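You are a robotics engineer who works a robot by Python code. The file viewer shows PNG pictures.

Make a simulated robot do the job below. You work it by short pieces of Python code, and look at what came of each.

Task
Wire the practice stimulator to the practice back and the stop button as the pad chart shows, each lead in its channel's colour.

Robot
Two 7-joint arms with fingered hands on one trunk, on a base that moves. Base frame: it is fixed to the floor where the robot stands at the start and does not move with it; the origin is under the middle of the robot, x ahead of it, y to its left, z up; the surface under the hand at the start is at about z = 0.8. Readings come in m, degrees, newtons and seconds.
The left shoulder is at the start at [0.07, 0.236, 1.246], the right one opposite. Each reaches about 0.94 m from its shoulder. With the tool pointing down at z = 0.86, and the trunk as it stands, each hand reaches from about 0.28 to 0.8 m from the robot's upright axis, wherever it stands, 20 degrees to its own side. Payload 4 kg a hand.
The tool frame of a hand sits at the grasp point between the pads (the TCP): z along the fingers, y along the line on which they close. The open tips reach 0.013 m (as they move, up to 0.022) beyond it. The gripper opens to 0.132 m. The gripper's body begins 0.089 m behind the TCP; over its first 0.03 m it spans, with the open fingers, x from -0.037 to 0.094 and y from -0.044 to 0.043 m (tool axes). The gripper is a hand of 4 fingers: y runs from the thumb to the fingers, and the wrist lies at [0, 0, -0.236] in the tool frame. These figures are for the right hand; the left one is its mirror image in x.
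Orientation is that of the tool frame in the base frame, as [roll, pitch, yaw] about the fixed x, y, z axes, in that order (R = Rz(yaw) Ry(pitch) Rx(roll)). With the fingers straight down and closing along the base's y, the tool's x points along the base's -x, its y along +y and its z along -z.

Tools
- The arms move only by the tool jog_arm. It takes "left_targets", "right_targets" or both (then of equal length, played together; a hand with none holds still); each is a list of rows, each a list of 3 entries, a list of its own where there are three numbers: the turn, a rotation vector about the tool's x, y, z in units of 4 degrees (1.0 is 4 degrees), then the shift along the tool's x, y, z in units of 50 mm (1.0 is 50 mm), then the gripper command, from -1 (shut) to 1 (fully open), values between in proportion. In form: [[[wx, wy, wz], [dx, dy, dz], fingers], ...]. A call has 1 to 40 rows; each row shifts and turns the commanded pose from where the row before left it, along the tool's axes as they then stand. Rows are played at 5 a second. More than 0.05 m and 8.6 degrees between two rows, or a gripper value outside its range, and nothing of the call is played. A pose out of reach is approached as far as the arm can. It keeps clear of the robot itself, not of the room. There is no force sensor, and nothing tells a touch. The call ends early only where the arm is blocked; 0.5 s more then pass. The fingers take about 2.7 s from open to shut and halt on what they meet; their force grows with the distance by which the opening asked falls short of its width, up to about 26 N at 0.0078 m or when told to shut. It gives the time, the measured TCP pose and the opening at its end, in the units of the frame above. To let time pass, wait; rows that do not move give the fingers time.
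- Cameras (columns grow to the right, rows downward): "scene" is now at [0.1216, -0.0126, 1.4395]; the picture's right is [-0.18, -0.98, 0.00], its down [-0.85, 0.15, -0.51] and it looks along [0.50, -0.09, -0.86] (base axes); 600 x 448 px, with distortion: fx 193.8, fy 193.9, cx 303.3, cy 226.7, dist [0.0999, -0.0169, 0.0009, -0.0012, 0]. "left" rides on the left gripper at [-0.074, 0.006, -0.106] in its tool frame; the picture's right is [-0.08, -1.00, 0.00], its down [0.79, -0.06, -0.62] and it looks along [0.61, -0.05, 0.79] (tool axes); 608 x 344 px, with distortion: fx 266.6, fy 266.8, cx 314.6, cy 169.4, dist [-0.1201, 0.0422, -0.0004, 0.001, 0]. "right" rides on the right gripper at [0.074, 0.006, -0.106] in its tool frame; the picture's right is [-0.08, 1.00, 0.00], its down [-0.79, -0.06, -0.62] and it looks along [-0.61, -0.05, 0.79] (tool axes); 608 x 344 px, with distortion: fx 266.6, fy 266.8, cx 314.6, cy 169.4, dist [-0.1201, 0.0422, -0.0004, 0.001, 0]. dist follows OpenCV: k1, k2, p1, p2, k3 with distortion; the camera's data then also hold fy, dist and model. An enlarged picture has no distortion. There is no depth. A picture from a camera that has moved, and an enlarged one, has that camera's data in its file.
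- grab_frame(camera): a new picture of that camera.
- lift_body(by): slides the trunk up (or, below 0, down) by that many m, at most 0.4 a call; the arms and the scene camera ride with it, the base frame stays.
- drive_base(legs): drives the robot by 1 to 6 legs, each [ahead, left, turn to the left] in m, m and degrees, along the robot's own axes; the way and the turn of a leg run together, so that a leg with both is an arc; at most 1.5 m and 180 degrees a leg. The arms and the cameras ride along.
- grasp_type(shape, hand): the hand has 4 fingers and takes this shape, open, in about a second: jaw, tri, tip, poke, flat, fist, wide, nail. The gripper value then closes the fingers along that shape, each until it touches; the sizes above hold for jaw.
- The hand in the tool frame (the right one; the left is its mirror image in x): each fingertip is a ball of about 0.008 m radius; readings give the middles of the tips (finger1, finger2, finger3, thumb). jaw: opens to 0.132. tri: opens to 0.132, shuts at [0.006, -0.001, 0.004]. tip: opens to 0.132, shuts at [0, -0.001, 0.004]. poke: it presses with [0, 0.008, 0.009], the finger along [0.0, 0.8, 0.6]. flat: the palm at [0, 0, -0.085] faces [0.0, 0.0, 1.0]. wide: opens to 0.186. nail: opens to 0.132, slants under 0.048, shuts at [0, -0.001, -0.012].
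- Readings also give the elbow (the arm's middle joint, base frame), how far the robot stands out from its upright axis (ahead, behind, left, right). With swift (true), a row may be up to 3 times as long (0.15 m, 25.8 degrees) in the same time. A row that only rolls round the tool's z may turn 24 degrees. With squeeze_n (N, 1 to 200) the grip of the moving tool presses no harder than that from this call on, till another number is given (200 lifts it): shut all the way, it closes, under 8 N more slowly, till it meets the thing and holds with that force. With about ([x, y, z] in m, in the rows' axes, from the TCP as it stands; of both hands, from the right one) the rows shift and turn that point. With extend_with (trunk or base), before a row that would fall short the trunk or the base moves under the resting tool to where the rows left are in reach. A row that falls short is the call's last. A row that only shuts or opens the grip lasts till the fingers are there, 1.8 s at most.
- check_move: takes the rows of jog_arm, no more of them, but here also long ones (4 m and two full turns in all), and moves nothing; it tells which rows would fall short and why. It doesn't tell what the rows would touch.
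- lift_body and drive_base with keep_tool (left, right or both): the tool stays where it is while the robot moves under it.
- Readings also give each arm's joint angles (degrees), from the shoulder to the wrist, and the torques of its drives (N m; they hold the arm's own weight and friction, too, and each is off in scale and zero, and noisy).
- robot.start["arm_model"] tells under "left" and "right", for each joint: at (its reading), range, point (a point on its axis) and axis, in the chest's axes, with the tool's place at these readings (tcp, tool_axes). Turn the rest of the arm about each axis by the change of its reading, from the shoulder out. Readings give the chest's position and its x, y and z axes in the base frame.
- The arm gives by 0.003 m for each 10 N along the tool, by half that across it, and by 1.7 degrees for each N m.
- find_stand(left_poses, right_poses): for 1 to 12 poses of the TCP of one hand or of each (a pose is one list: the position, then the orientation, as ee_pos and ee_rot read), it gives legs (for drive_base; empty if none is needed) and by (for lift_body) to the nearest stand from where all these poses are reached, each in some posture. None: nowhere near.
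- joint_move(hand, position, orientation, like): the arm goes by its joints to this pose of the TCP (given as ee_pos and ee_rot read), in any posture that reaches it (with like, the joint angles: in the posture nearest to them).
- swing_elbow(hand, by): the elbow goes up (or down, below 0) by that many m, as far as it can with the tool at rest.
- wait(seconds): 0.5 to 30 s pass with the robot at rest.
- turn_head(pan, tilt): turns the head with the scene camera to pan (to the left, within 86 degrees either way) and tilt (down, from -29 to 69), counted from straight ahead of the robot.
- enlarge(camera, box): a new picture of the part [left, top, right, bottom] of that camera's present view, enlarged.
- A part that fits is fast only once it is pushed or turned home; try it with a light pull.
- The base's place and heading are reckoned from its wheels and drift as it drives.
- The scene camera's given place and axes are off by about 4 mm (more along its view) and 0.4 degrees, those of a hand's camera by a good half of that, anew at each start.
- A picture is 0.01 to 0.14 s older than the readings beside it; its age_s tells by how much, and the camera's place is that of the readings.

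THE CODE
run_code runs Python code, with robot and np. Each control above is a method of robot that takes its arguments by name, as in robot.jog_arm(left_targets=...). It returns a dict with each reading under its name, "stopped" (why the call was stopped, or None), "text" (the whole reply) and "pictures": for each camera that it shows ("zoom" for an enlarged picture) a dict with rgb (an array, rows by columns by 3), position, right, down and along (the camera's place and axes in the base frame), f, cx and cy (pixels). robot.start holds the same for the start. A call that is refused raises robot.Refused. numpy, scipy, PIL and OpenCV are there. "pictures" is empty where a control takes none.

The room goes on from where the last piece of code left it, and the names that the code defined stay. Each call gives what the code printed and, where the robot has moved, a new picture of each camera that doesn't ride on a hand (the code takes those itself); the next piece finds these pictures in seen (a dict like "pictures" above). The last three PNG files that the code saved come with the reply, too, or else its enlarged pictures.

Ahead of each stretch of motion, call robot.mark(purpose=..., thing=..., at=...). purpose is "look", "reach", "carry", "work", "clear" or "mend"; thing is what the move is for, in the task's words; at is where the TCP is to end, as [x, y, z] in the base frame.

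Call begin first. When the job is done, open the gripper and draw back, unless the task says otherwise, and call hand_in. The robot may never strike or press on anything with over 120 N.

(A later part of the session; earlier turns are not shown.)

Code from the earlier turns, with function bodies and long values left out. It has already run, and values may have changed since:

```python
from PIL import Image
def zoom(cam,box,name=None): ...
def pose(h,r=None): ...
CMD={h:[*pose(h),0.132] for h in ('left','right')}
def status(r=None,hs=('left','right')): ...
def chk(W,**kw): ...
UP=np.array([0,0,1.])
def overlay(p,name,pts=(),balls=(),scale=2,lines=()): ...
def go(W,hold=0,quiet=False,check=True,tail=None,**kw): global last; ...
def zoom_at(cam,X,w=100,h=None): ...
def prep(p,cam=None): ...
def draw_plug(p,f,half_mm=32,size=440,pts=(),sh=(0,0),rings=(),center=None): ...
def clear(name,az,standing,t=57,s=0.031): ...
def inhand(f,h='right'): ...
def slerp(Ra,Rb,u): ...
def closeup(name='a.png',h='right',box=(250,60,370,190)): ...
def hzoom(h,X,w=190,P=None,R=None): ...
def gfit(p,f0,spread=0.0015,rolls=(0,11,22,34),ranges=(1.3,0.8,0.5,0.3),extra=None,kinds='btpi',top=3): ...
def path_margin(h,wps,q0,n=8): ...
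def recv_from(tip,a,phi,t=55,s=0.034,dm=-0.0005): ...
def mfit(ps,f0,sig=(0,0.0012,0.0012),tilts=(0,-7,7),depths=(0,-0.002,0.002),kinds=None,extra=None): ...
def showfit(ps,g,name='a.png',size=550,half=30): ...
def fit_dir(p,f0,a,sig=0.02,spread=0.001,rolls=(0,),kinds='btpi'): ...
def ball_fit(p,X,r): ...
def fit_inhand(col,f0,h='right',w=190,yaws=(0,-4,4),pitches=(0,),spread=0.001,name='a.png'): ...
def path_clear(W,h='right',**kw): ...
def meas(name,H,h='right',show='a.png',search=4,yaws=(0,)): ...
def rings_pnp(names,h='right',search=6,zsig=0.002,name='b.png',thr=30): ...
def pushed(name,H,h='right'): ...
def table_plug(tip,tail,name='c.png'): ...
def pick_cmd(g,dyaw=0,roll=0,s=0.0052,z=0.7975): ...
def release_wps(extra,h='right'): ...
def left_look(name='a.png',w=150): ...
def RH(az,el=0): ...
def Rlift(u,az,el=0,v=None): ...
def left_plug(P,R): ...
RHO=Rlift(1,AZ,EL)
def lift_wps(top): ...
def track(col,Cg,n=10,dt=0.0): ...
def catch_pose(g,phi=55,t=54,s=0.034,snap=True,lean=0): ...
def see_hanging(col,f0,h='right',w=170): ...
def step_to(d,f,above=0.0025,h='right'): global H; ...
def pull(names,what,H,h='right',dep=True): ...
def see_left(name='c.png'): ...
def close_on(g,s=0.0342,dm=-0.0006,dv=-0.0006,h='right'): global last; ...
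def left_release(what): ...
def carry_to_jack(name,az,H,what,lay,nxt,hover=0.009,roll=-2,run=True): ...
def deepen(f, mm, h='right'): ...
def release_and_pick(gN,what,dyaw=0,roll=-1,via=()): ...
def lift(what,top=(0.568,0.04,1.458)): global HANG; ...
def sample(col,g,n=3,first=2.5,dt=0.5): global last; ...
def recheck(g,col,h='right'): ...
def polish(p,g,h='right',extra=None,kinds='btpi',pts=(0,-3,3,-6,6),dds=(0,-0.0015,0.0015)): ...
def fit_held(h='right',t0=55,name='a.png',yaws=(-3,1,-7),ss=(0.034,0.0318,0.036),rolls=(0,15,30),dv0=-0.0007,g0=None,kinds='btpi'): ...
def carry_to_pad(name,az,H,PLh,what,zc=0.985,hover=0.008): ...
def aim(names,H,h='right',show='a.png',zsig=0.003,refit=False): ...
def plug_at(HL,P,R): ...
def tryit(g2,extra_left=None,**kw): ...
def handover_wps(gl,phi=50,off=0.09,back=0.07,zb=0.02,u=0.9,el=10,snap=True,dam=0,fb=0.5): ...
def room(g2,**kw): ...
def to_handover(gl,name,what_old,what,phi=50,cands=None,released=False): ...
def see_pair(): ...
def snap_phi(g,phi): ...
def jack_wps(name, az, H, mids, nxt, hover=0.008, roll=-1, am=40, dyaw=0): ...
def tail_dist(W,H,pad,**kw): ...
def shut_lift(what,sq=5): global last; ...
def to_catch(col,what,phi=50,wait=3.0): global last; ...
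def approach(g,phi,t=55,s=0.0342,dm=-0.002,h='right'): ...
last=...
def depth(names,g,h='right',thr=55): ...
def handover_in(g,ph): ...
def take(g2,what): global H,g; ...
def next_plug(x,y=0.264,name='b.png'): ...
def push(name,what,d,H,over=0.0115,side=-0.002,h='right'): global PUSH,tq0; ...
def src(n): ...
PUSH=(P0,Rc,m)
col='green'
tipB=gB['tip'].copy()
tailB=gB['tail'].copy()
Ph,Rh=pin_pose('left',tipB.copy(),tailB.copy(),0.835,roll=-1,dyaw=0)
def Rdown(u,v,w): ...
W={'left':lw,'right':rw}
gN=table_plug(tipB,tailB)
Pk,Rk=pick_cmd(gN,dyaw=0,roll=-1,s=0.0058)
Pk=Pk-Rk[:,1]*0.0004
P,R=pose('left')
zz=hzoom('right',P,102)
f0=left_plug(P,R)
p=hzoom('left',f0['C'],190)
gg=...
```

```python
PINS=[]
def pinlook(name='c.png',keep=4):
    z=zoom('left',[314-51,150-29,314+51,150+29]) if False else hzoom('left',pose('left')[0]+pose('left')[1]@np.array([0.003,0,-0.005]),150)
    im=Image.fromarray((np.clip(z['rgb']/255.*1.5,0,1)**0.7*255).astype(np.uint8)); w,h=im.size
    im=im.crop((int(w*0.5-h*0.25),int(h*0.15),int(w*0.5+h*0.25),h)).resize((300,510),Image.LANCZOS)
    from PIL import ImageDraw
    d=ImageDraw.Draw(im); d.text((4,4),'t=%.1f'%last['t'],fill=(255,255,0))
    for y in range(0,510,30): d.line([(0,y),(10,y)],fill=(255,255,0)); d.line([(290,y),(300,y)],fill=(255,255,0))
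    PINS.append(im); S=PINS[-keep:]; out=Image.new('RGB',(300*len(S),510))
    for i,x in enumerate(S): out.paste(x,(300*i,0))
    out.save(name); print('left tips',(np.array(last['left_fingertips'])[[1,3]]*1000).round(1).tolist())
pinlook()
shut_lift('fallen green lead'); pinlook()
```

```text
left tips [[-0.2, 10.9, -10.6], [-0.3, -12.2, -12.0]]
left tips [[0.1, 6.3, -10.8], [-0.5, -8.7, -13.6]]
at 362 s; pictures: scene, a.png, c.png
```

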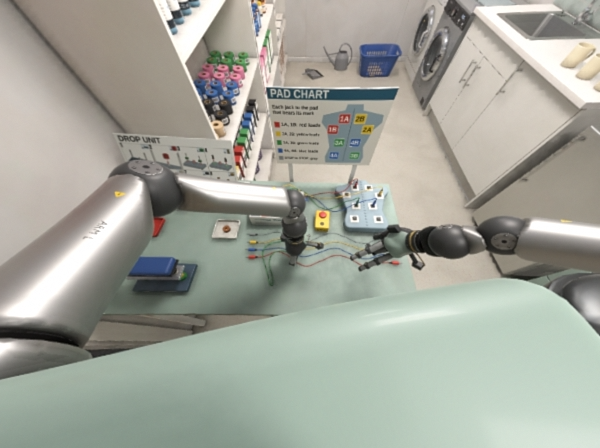

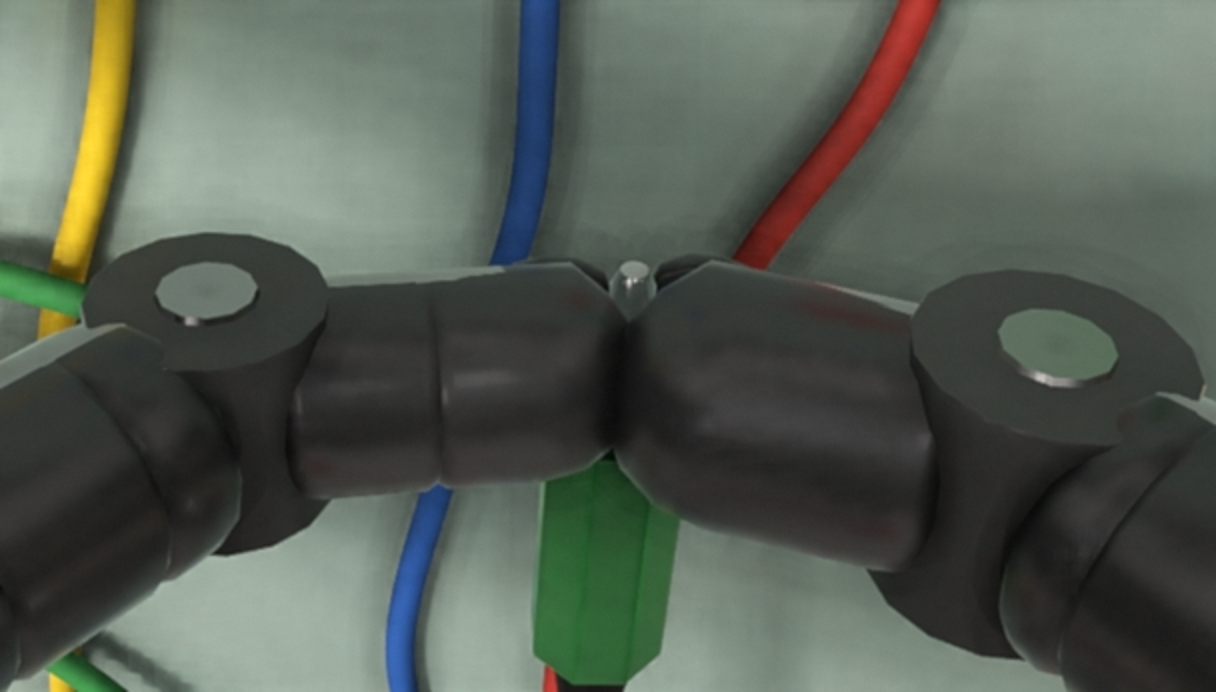

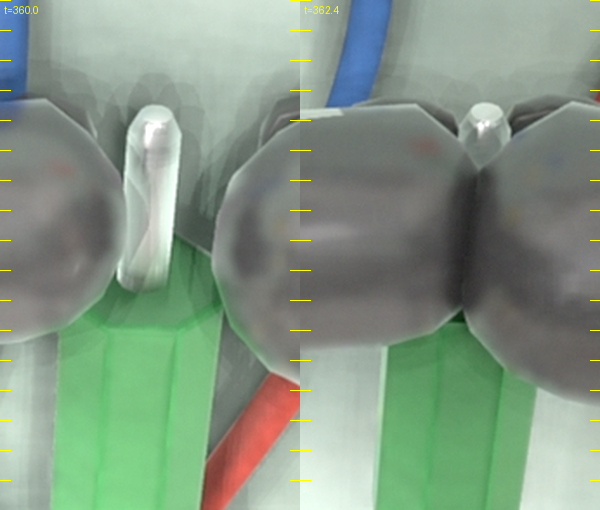

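```python
top=np.array([0.568,0.04,1.458])
lw=[(np.array([0.525,0.055,0.92]),Rdown(0,0,0.85),0),(np.array([0.535,0.065,1.03]),Rdown(0.15,0.1,0.55),0),(np.array([0.555,0.07,1.16]),Rdown(0.5,0.45,0.27),0),(np.array([0.575,0.06,1.29]),Rdown(0.9,0.9,0.05),0),(np.array([0.578,0.052,1.345]),RHO,0)]
W={'left':lw}; r=chk(W,vmax=0.04,wmax=8.4)
robot.mark(purpose='mend',thing='fallen green lead',at=top.tolist())
go(W,vmax=0.04,wmax=8.4,squeeze_n=12,quiet=True); pinlook()
overlay(prep(zoom_at('scene',np.array([0.55,0.07,0.86]),130)),'a.png')
```

```text
39 rows: every row is in reach
left fingertips at the last pose, as now bent (base frame): [[0.603, 0.142, 1.365], [0.569, 0.062, 1.35], [0.578, 0.146, 1.327], [0.565, 0.048, 1.351]]
left tips [[0.1, 6.3, -10.8], [-0.5, -8.7, -13.6]]
at 372 s; pictures: scene, c.png, a.png
```

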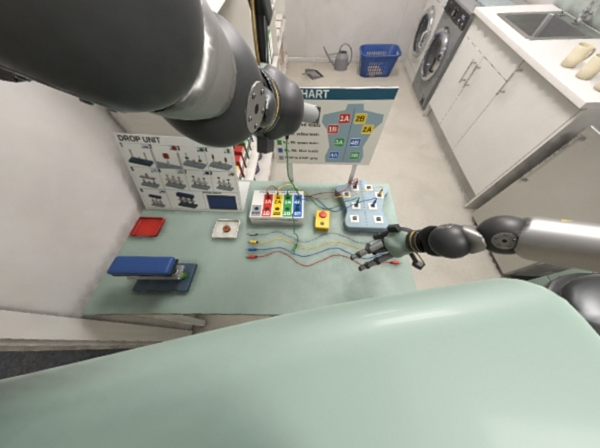

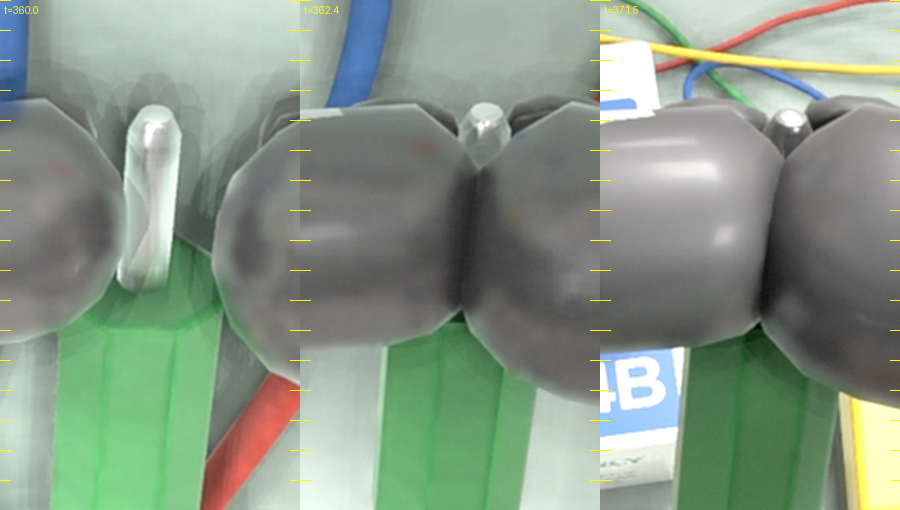

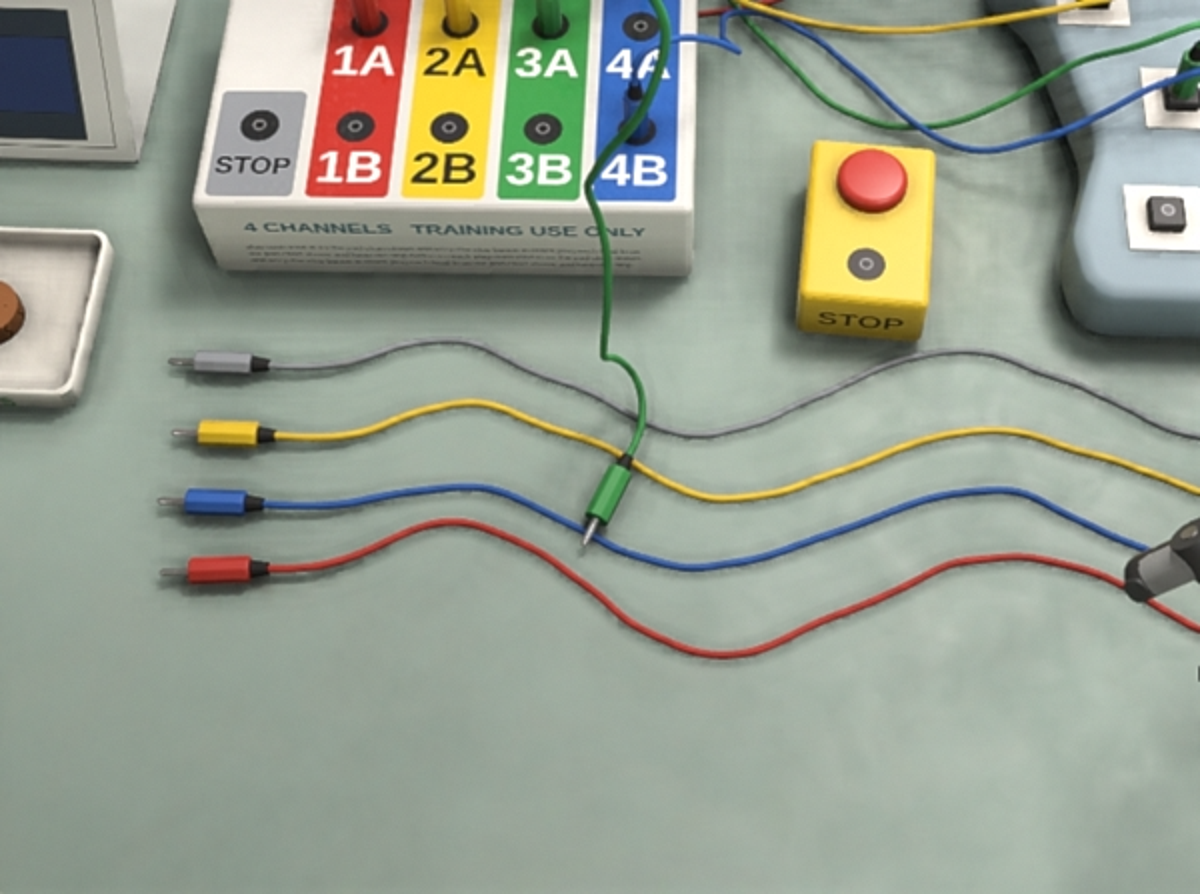

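```python
print(last['left_joint angles'],last['left_elbow'])
top=np.array([0.572,0.052,1.458]); a=CMD['left'][0].copy(); HANG=top+[-0.040,0.009,-0.608]
Pr,Rr,m_=recv_from(HANG-UP*0.02675,-UP,50,54.5,0.036); Pc,Rc,wc=CMD['right']
us=(0.3,0.55,0.72,0.85,0.94,1.0)
lw=[(a+(top-a)*u,RHO,0) for u in us]
Pm=np.array([Pr[0]-0.02,Pr[1]-0.10,0.905]); Pe=Pr-m_*0.04
rw=[(Pc+(Pm-Pc)*0.5,slerp(Rc,Rr,0.5),wc),(Pm,Rr,wc),(Pm+(Pe-Pm)*0.45,Rr,wc),(Pm+(Pe-Pm)*0.75,Rr,wc),(Pm+(Pe-Pm)*0.92,Rr,wc),(Pe,Rr,wc)]
W={'left':lw,'right':rw}; path_clear(W,vmax=0.015); r=chk(W,vmax=0.015)
robot.mark(purpose='reach',thing='hanging plug of the green lead',at=Pe.tolist())
go(W,vmax=0.015,quiet=True); pinlook(); print(last['t'],last['left_joint angles'])
p=hzoom('right',HANG,250); overlay(p,'a.png',pts=[HANG])
```

```text
[150.8, 15.5, -103.5, 134.6, -60.9, -13.8, -77.1] [0.2709, 0.3457, 1.6463]
max x 0.559 min z 0.842 hands gap 296 rows 21
21 rows: every row is in reach
left fingertips at the last pose, as now bent (base frame): [[0.599, 0.133, 1.476], [0.563, 0.062, 1.463], [0.575, 0.138, 1.437], [0.559, 0.048, 1.464]]
right fingertips at the last pose, as now bent (base frame): [[0.411, 0.076, 0.858], [0.493, 0.044, 0.857], [0.435, 0.105, 0.885], [0.524, 0.016, 0.859]]
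left tips [[0.1, 6.3, -10.8], [-0.5, -8.7, -13.6]]
376.9 [154.8, 21.5, -93.8, 123.4, -66.5, 2.3, -89.0]
at 377 s; pictures: scene, c.png, a.png
```

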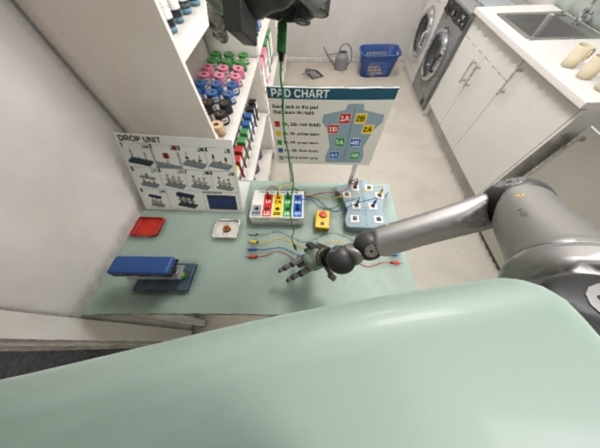

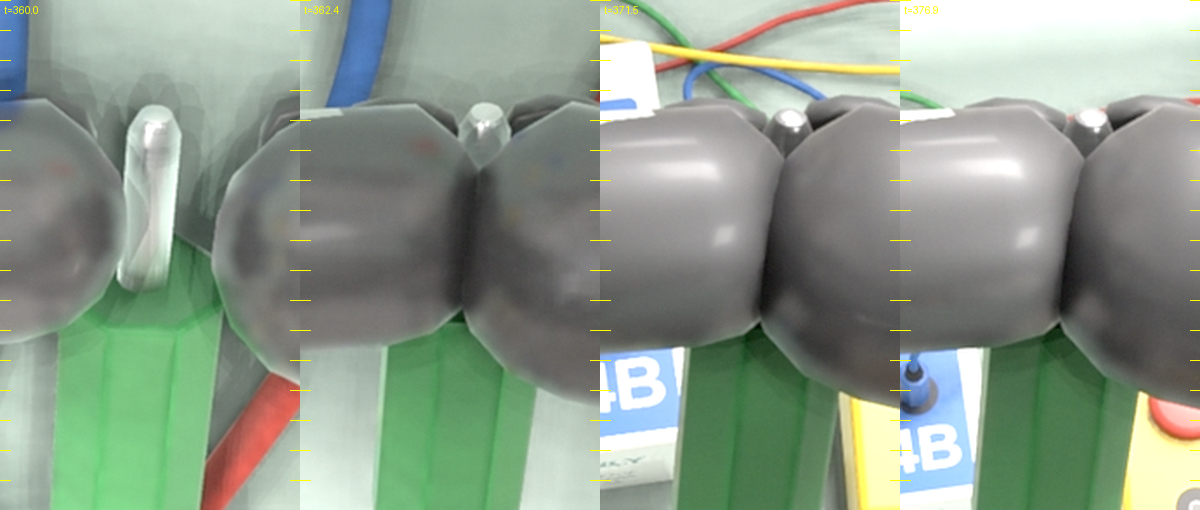

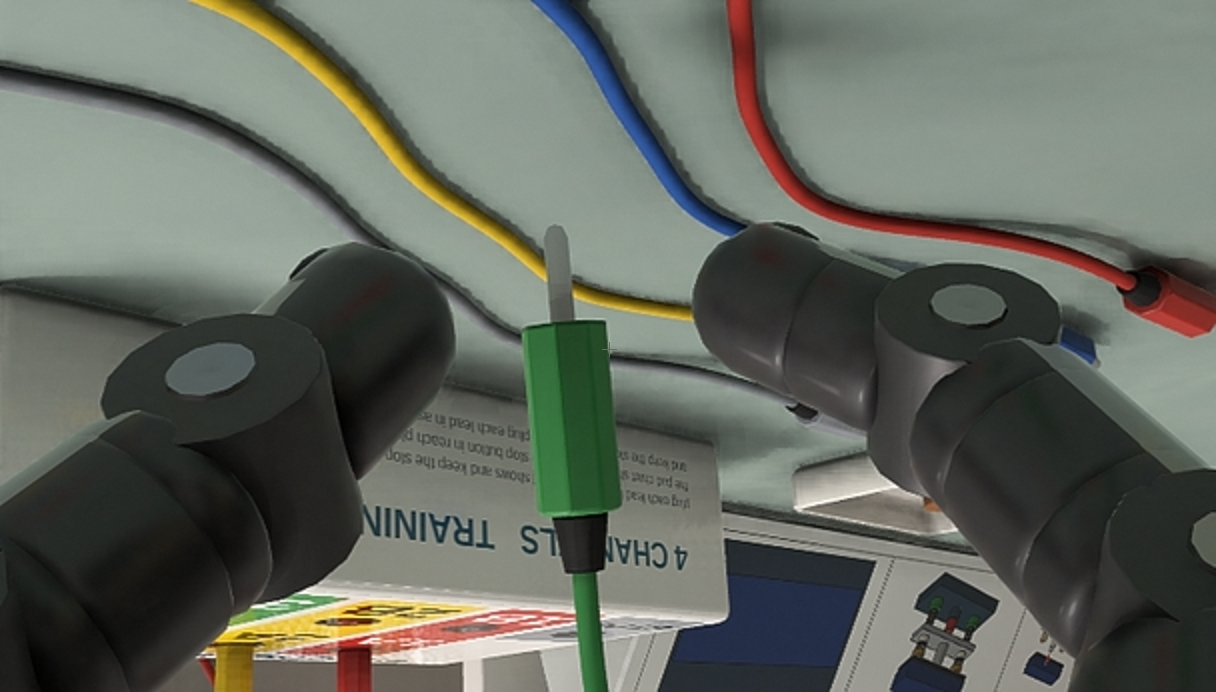

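```python
g=dict(C=HANG.copy(),a=-UP)
S=sample(col,g,n=3,first=0.5,dt=0.5); print()
g=see_hanging(col,dict(C=S[-1][1],a=-UP)); pinlook()
```

```text
377.6 [26.7 17.7]; 378.1 [26.9 17.8]; 378.7 [26.7 17.7]; 
blobs [0.5379 0.0586 0.8581] [np.float64(0.0007368865223817605), np.float64(0.000736886522381751)]
154 ['189/254', '47/51'] [[-0.0, -0.0], [-0.6, -0.1]] tip [0.5367 0.0543 0.8318] a [-0.125 -0.199 -0.972] {'s': 18.5, 'dm': -42.0, 'dv': 4.6, 't': 40.5, 'yaw': -1.9}
left tips [[0.1, 6.3, -10.8], [-0.5, -8.7, -13.6]]
at 379 s; pictures: scene, a.png, c.png
```

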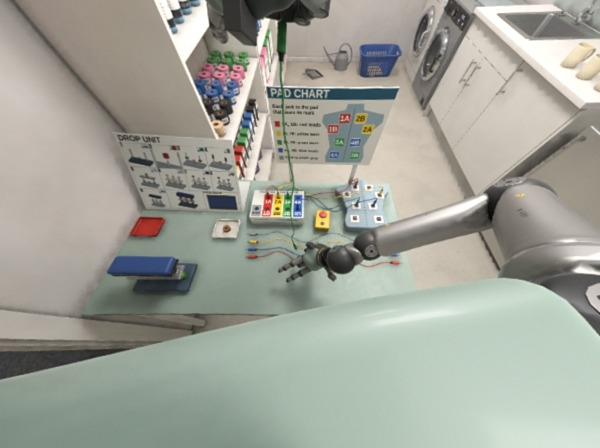

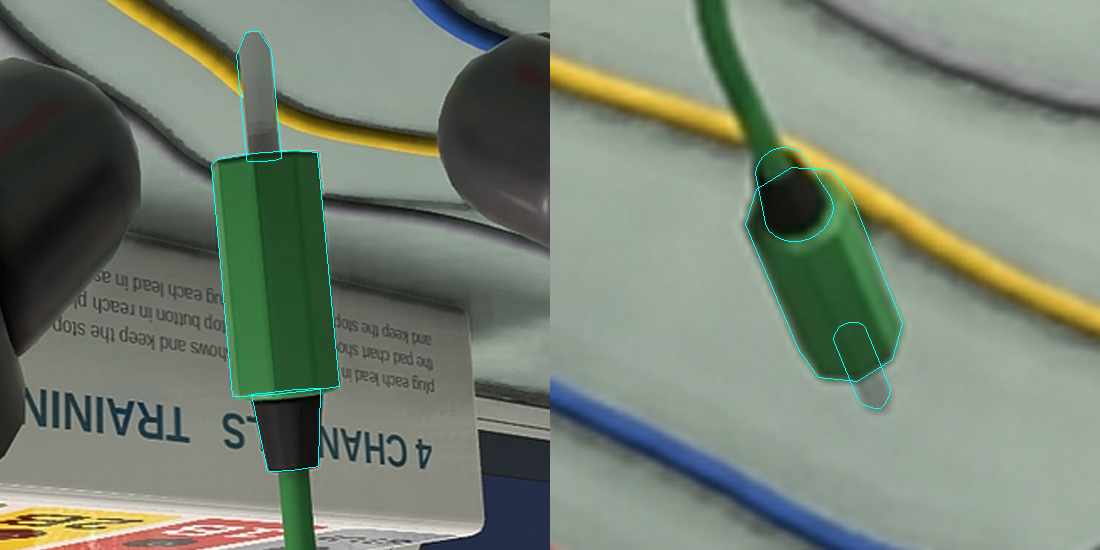

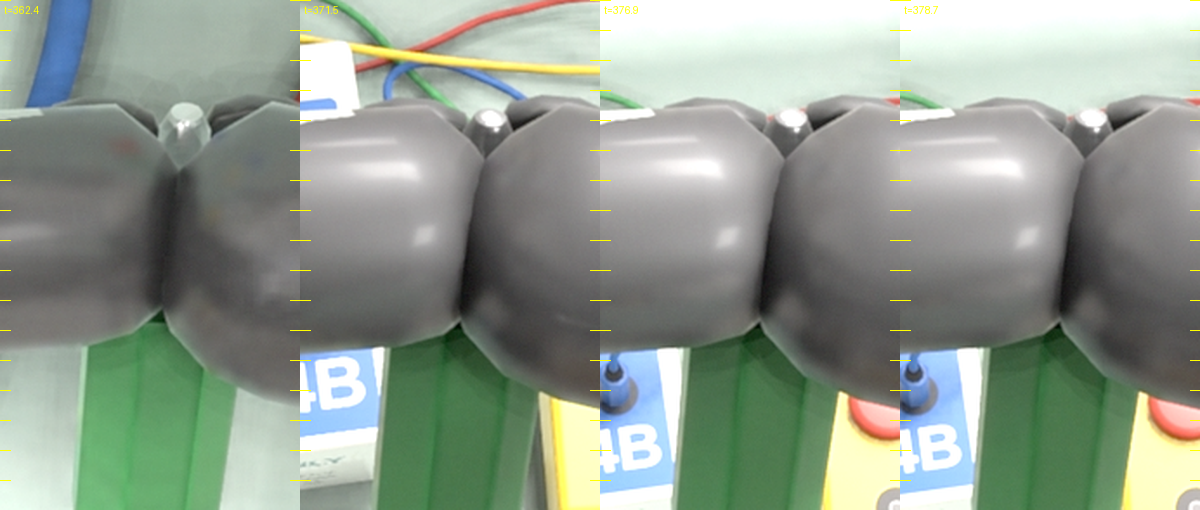

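```python
robot.mark(purpose='reach',thing='hanging plug of the green lead',at=(g['tip']-g['a']*0.034).tolist())
approach(g,50,t=53); g1=recheck(g,col); pinlook()
```

```text
phi 35.4
117 b98/99 t33/36 p24/56 i17/37  moved [ 0.7  1.  -1.1] {'s': 33.4, 'dm': -1.8, 'dv': 0.6, 't': 52.2, 'yaw': -0.8}
left tips [[0.1, 6.3, -10.8], [-0.5, -8.7, -13.6]]
at 380 s; pictures: scene, b.png, c.png
```

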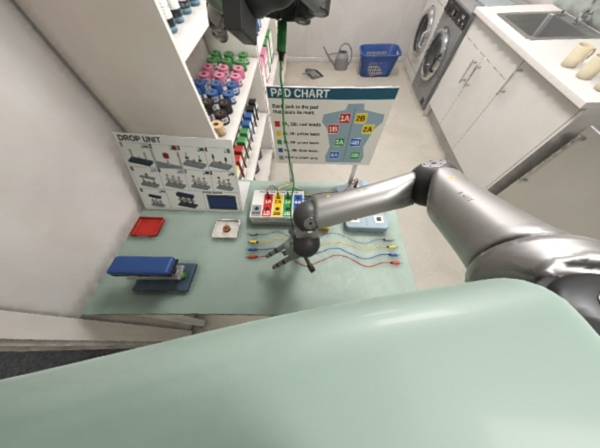

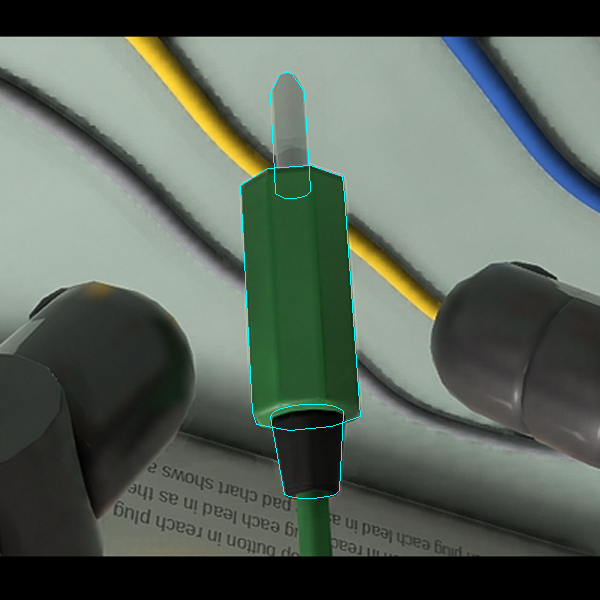

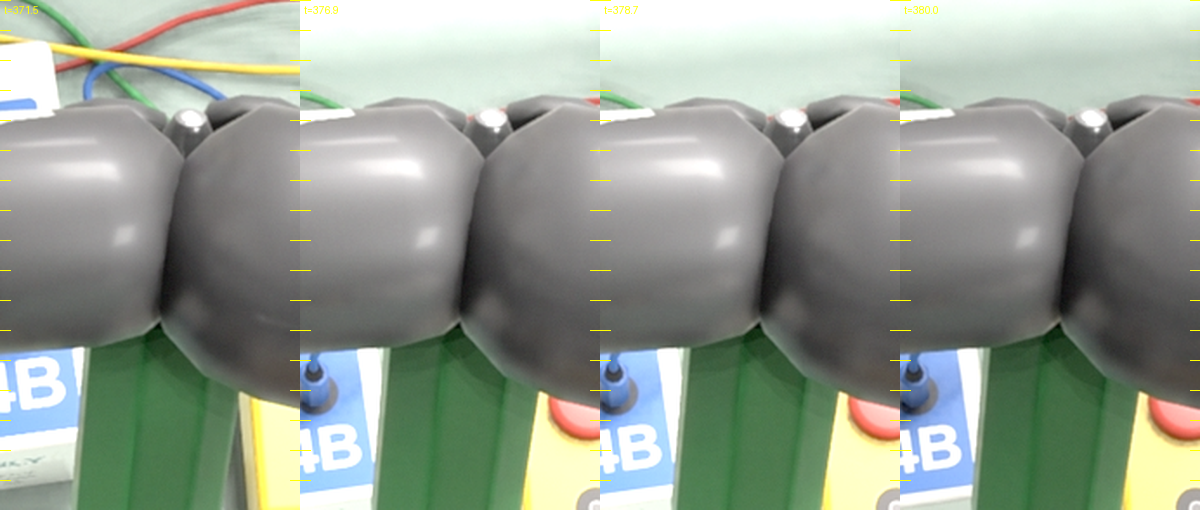

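```python
close_on(g1,dm=-0.0004); g=fit_held(t0=52.5); H=inhand(g); pinlook()
standing=['P1A','P3A','P2A','P4B']
for az in (20,35,50,65,80): print(az,np.round(clear('P3B',az,standing,t=53,s=0.034)))
```

```text
shift [ 1.9 -0.   0.5]
t 381.7 w 0.008
[(90, np.float64(52.0)), (90, np.float64(52.0)), (89, np.float64(52.0)), (89, np.float64(52.0))] b75/82 t29/36 p30/55 i17/25  {'s': 33.6, 'dm': -0.6, 'dv': -0.6, 't': 52.0, 'yaw': -4.4}
left tips [[0.1, 6.3, -10.8], [-0.5, -8.7, -13.6]]
20 [43. 46. 69.]
35 [46. 49. 70.]
50 [50. 53. 71.]
65 [54. 57. 71.]
80 [57. 59. 72.]
at 382 s; pictures: scene, a.png, c.png
```

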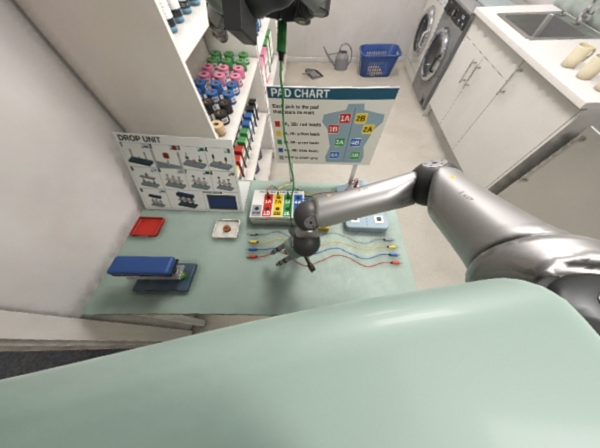

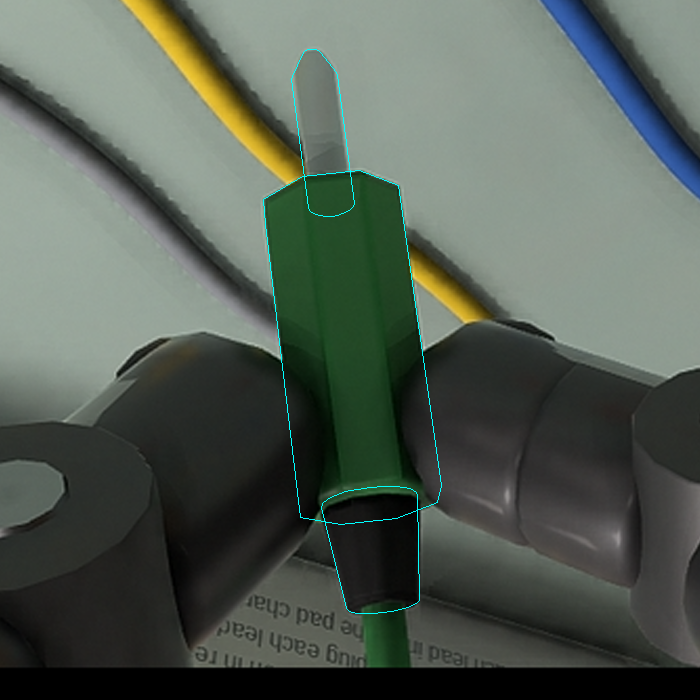

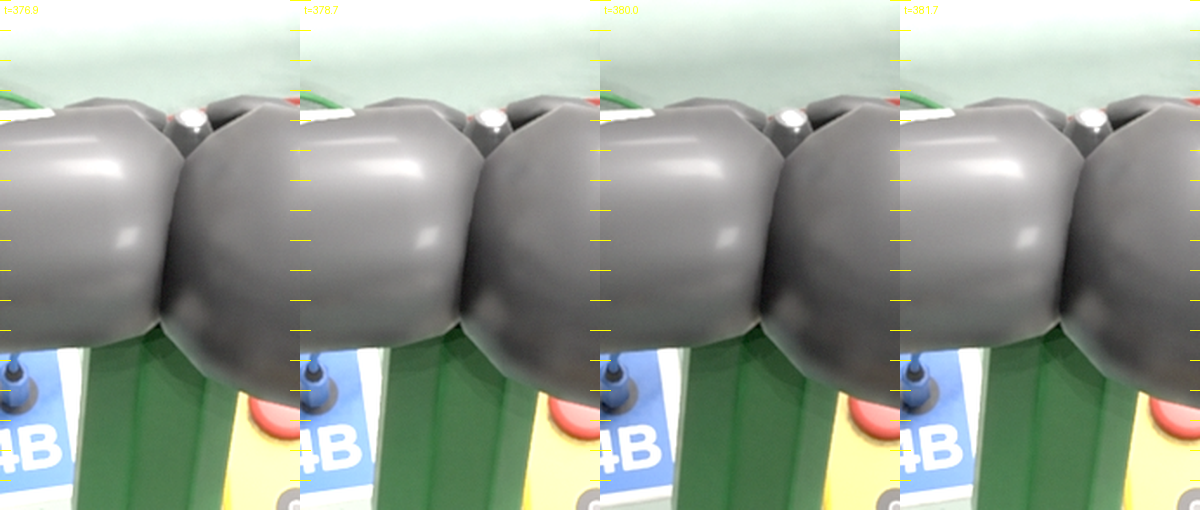

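```python
what='green plug to pad 3B'
carry_to_pad('P3B',50,H,(0.65,0.04,1.20),what,zc=0.965)
NB=['P3B','P4A','P2B','P1B']
Xj,d,f=aim(NB,H,refit=True); pinlook()
```

```text
max x 0.69 min z 0.86 hands gap 170 rows 16
t 386.3 q [59.3, 83.7, -97.2, 103.2, -17.1, 1.1, -12.6] [128.7, 4.9, -116.5, 125.5, -56.4, -38.4, -82.8]
P3B 90 [1.1 0.4 0. ]; P4A 90 [0.7 0.8 0. ]; P2B 27 [-9.7  2.   0. ]; P1B 26 [-7.8 -1.8  0. ]; 
 offset mm [ 0.6 -0.   0.4] +- [0.6 0.5 0.5] yaw 0.1 rms 0.18
[(95, np.float64(51.3)), (93, np.float64(51.4)), (93, np.float64(51.4)), (93, np.float64(51.5))] b66/70 t31/38 p21/53 i25/28  {'s': 33.9, 'dm': -1.7, 'dv': -0.6, 't': 51.3, 'yaw': -4.7}
tip->ring mm [-1.6  0.5 -5.3] tilt 0.5
left tips [[0.1, 6.3, -10.8], [-0.5, -8.7, -13.6]]
at 386 s; pictures: scene, b.png, a.png, c.png
```

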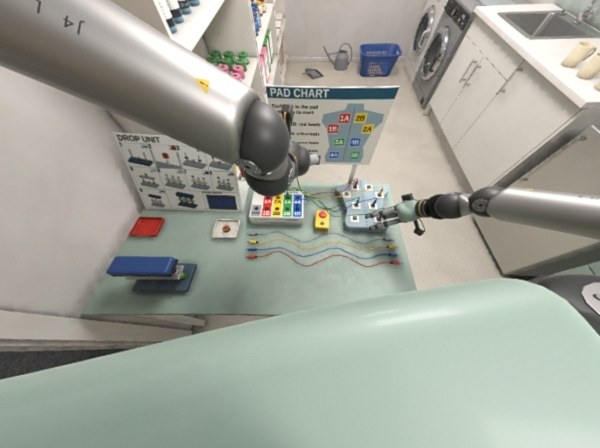

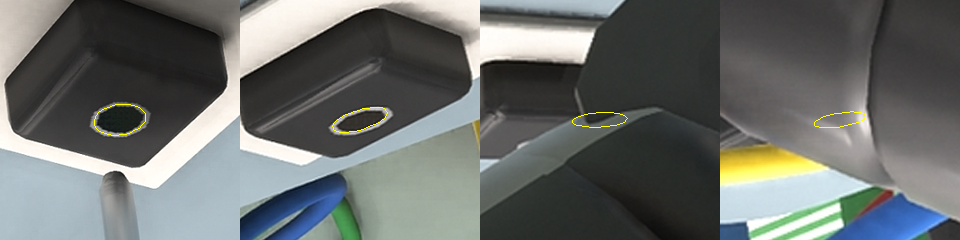

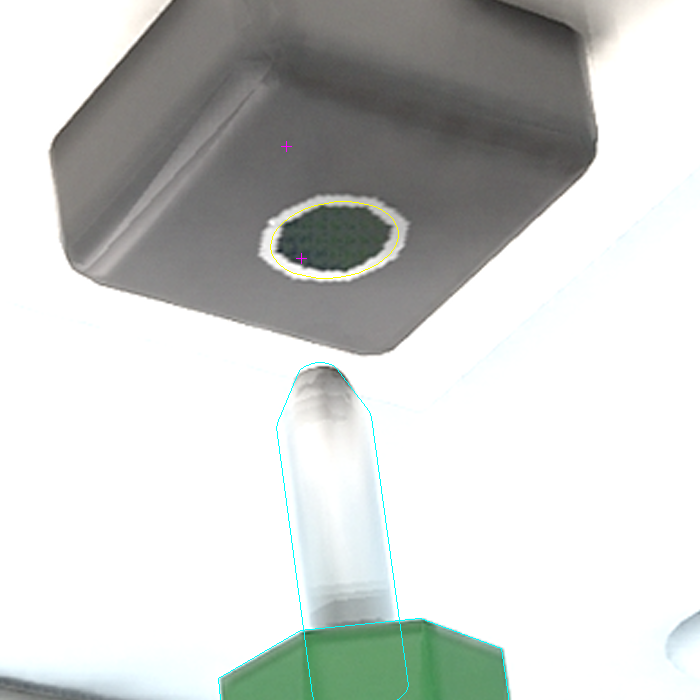

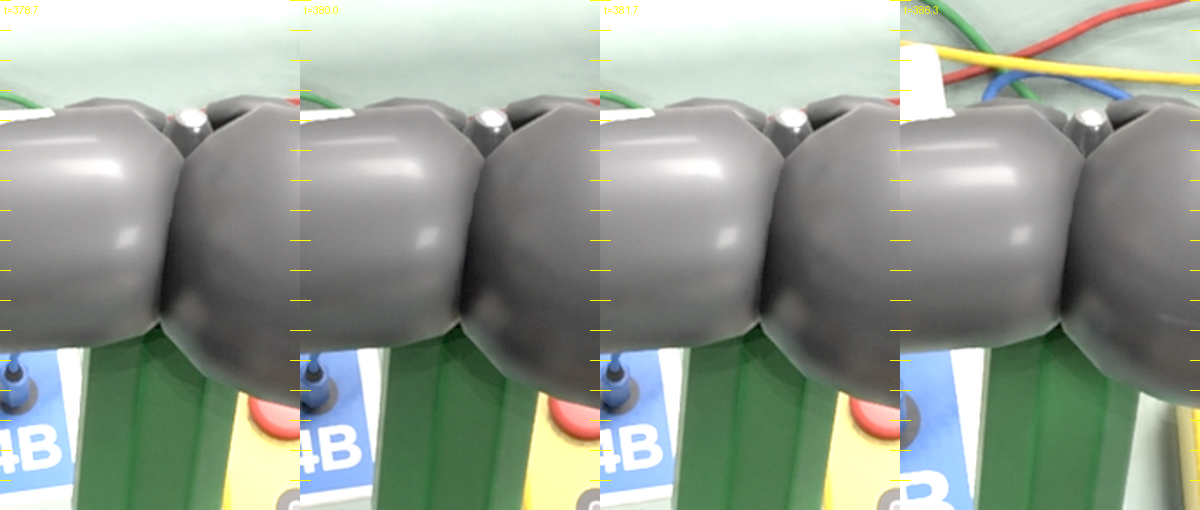

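```python
NB=['P3B','P4A']
f=deepen(f,0.3); step_to(Xj-f['tip'],f,above=0.0025)
Xj,d,f=aim(NB,H,refit=True)
```

```text
P3B 90 [-0.5  1.2  0. ]; P4A 90 [-1.   1.3  0. ]; 
 offset mm [-0.8  0.9  0.3] +- [0.6 0.5 0.5] yaw 0.14 rms 0.25
[(94, np.float64(51.3)), (93, np.float64(51.3)), (93, np.float64(51.3)), (92, np.float64(51.4))] b65/71 t32/38 p23/57 i26/28  {'s': 33.9, 'dm': -1.6, 'dv': -0.6, 't': 51.3, 'yaw': -4.7}
tip->ring mm [ 0.2 -1.2 -3.2] tilt 0.5
at 387 s; pictures: scene, b.png, a.png
```

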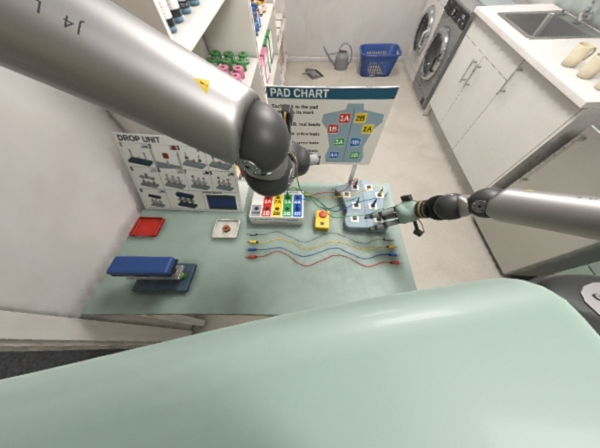

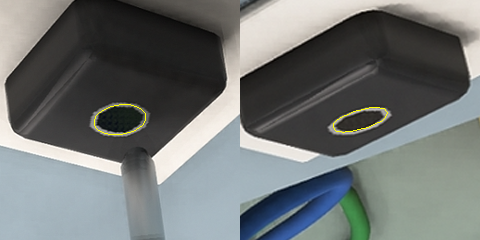

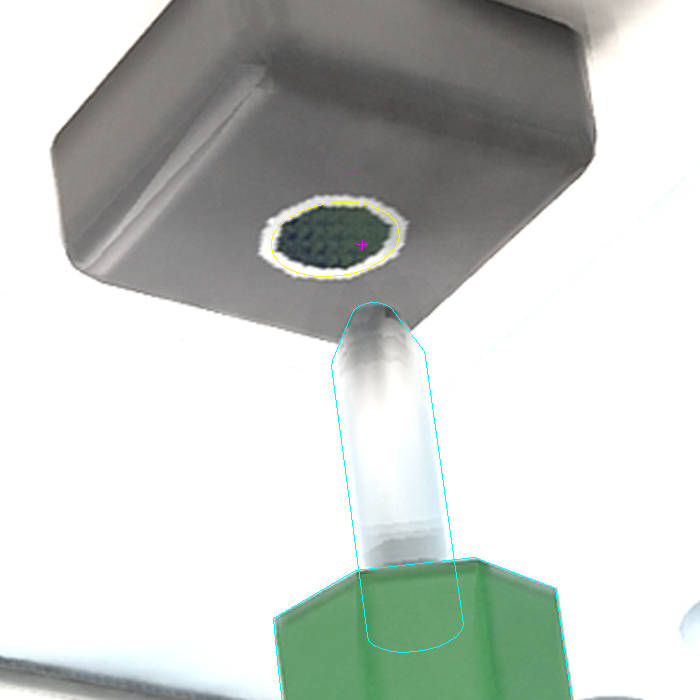

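```python
f=deepen(f,0.3); d=Xj-f['tip']; H=inhand(f); what='green plug in pad 3B'
g=push('P3B',what,d,H,side=-0.001); depth(NB,g); closeup('c.png')
```

```text
t 389.0 err [2.5 0.8 7.3] force [  6.3   2.7 -22.8] w 0.009
73 b61/65 t33/36 p0/0 i25/38  [ 0.017  0.025 -1.   ] {'s': 32.1, 'dm': -0.8, 'dv': -1.1, 't': 52.7, 'yaw': -4.1}
gap under the body mm 0.3 rings 1 rms 0.11
at 389 s; pictures: scene, a.png, b.png, c.png
```

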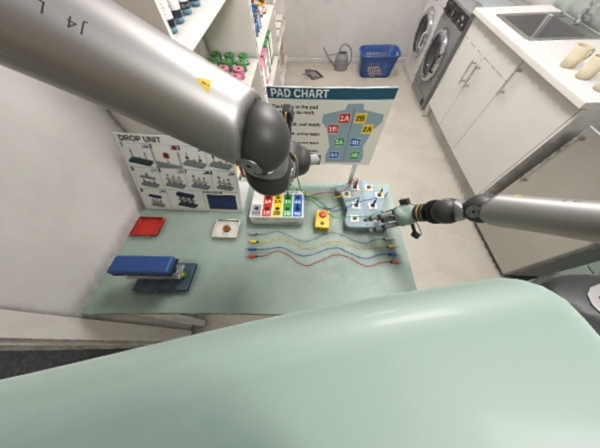

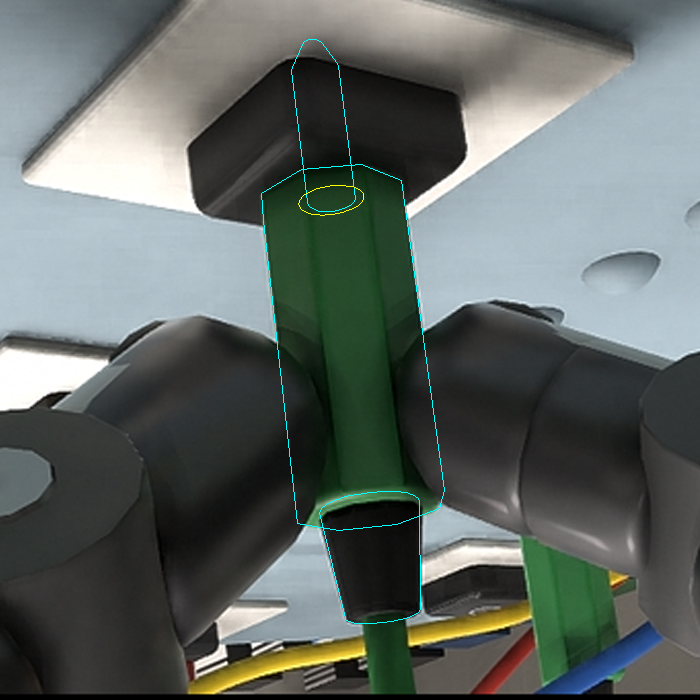

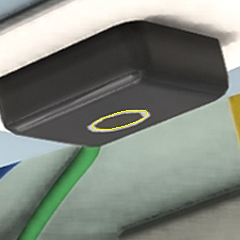

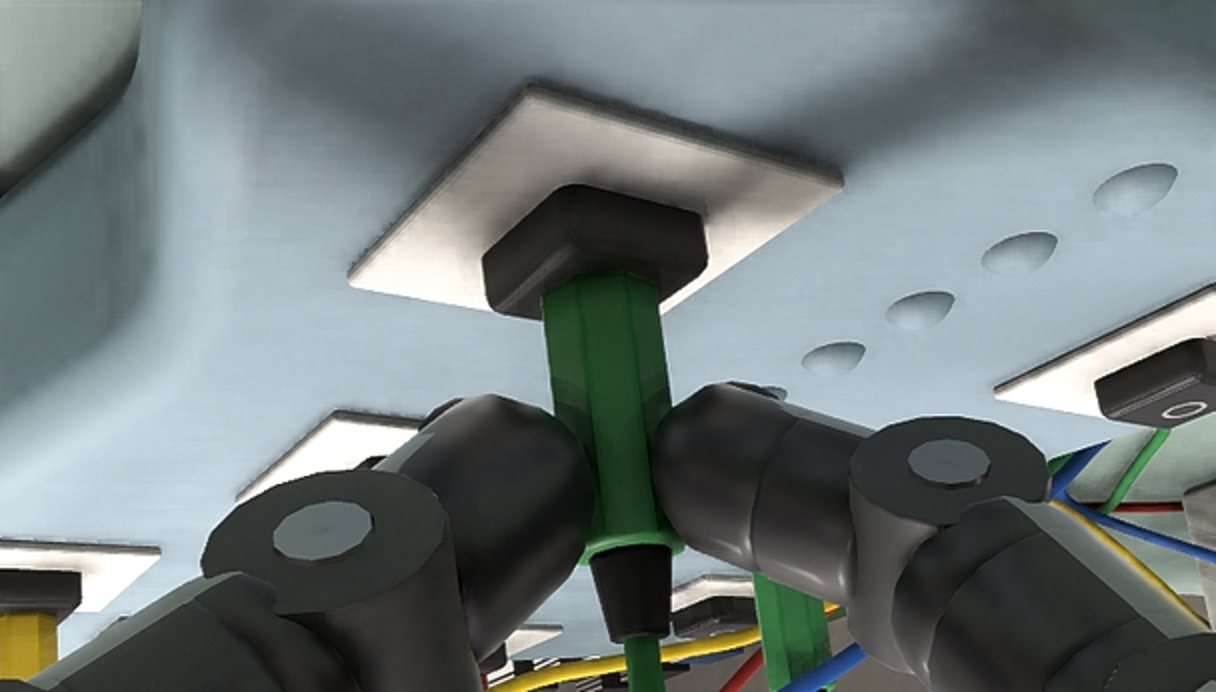

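```python
g=pull(NB,what,H); closeup('b.png')
gl=see_left(); HLk=inhand(gl,'left')
```

```text
t 390.0 err [ 0.2 -0.7 -4.7] force [ 2.5  0.5 -0.7] w 0.0089
77 b65/72 t36/37 p0/0 i19/39  [ 0.012  0.023 -1.   ] {'s': 33.4, 'dm': -0.8, 'dv': -0.9, 't': 53.2, 'yaw': -4.2}
gap under the body mm 0.1 rings 1 rms 0.29
left plug 61 b62/65 t15/15 p0/0 i27/27  tip (tool) [-4.2 -1.7 -4.2] a (tool) [-1.    -0.01  -0.014]
at 390 s; pictures: scene, a.png, b.png, c.png
```

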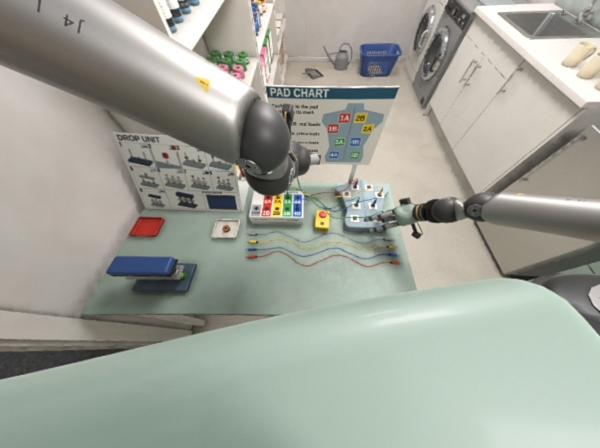

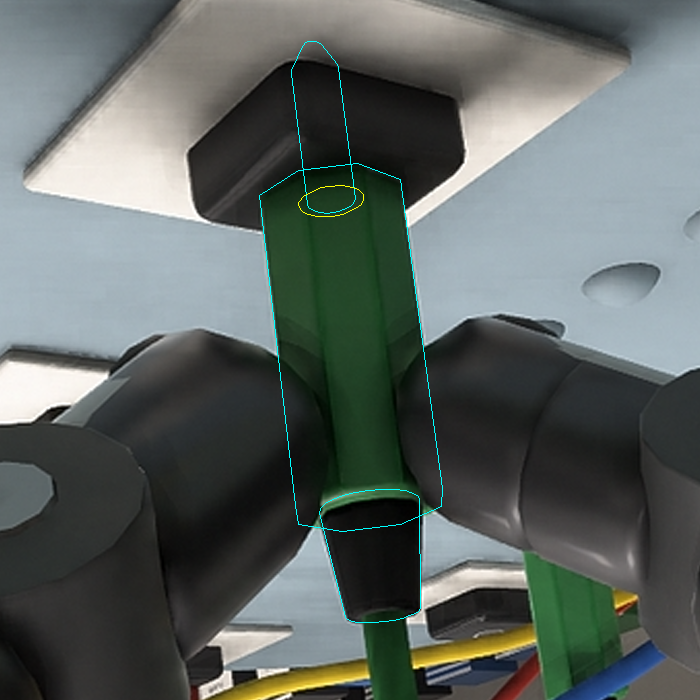

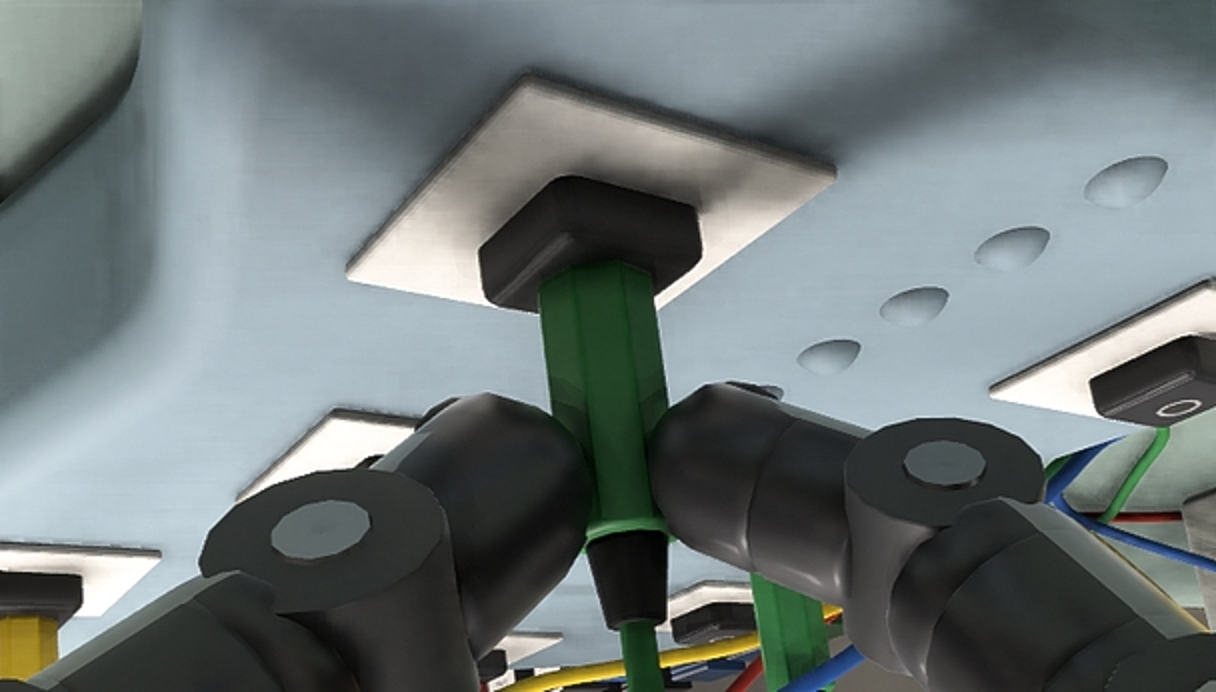

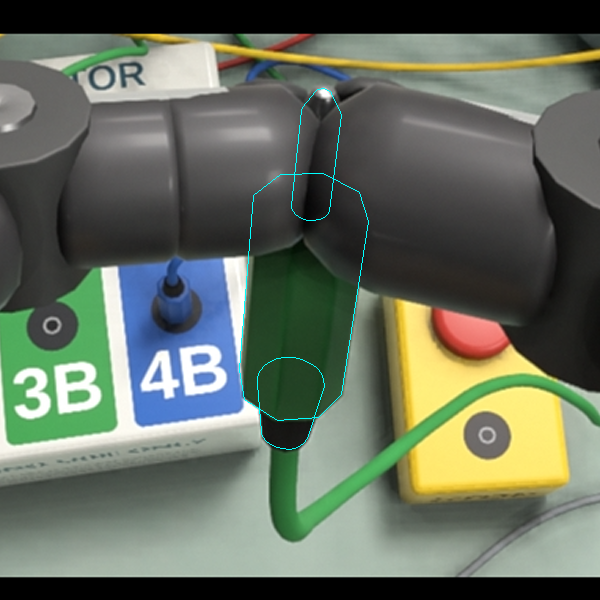

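```python
P0,Rc,m=PUSH; w=P0-UP*0.0095
robot.mark(purpose='work',thing='light pull on the '+what,at=w.tolist())
go({'right':[(w,Rc,0)]},vmax=0.006,ease=False,quiet=True); g=pushed('P3B',H); depth(NB,g); closeup('b.png')
```

```text
t 390.4 err [ 0.9 -1.1 -6.3] force [1.  0.3 6.1] w 0.0086
79 b64/71 t35/36 p0/0 i25/39  [ 0.021  0.026 -0.999] {'s': 34.0, 'dm': -1.2, 'dv': -0.7, 't': 53.9, 'yaw': -4.3}
gap under the body mm 0.3 rings 1 rms 0.34
at 390 s; pictures: scene, a.png, b.png
```

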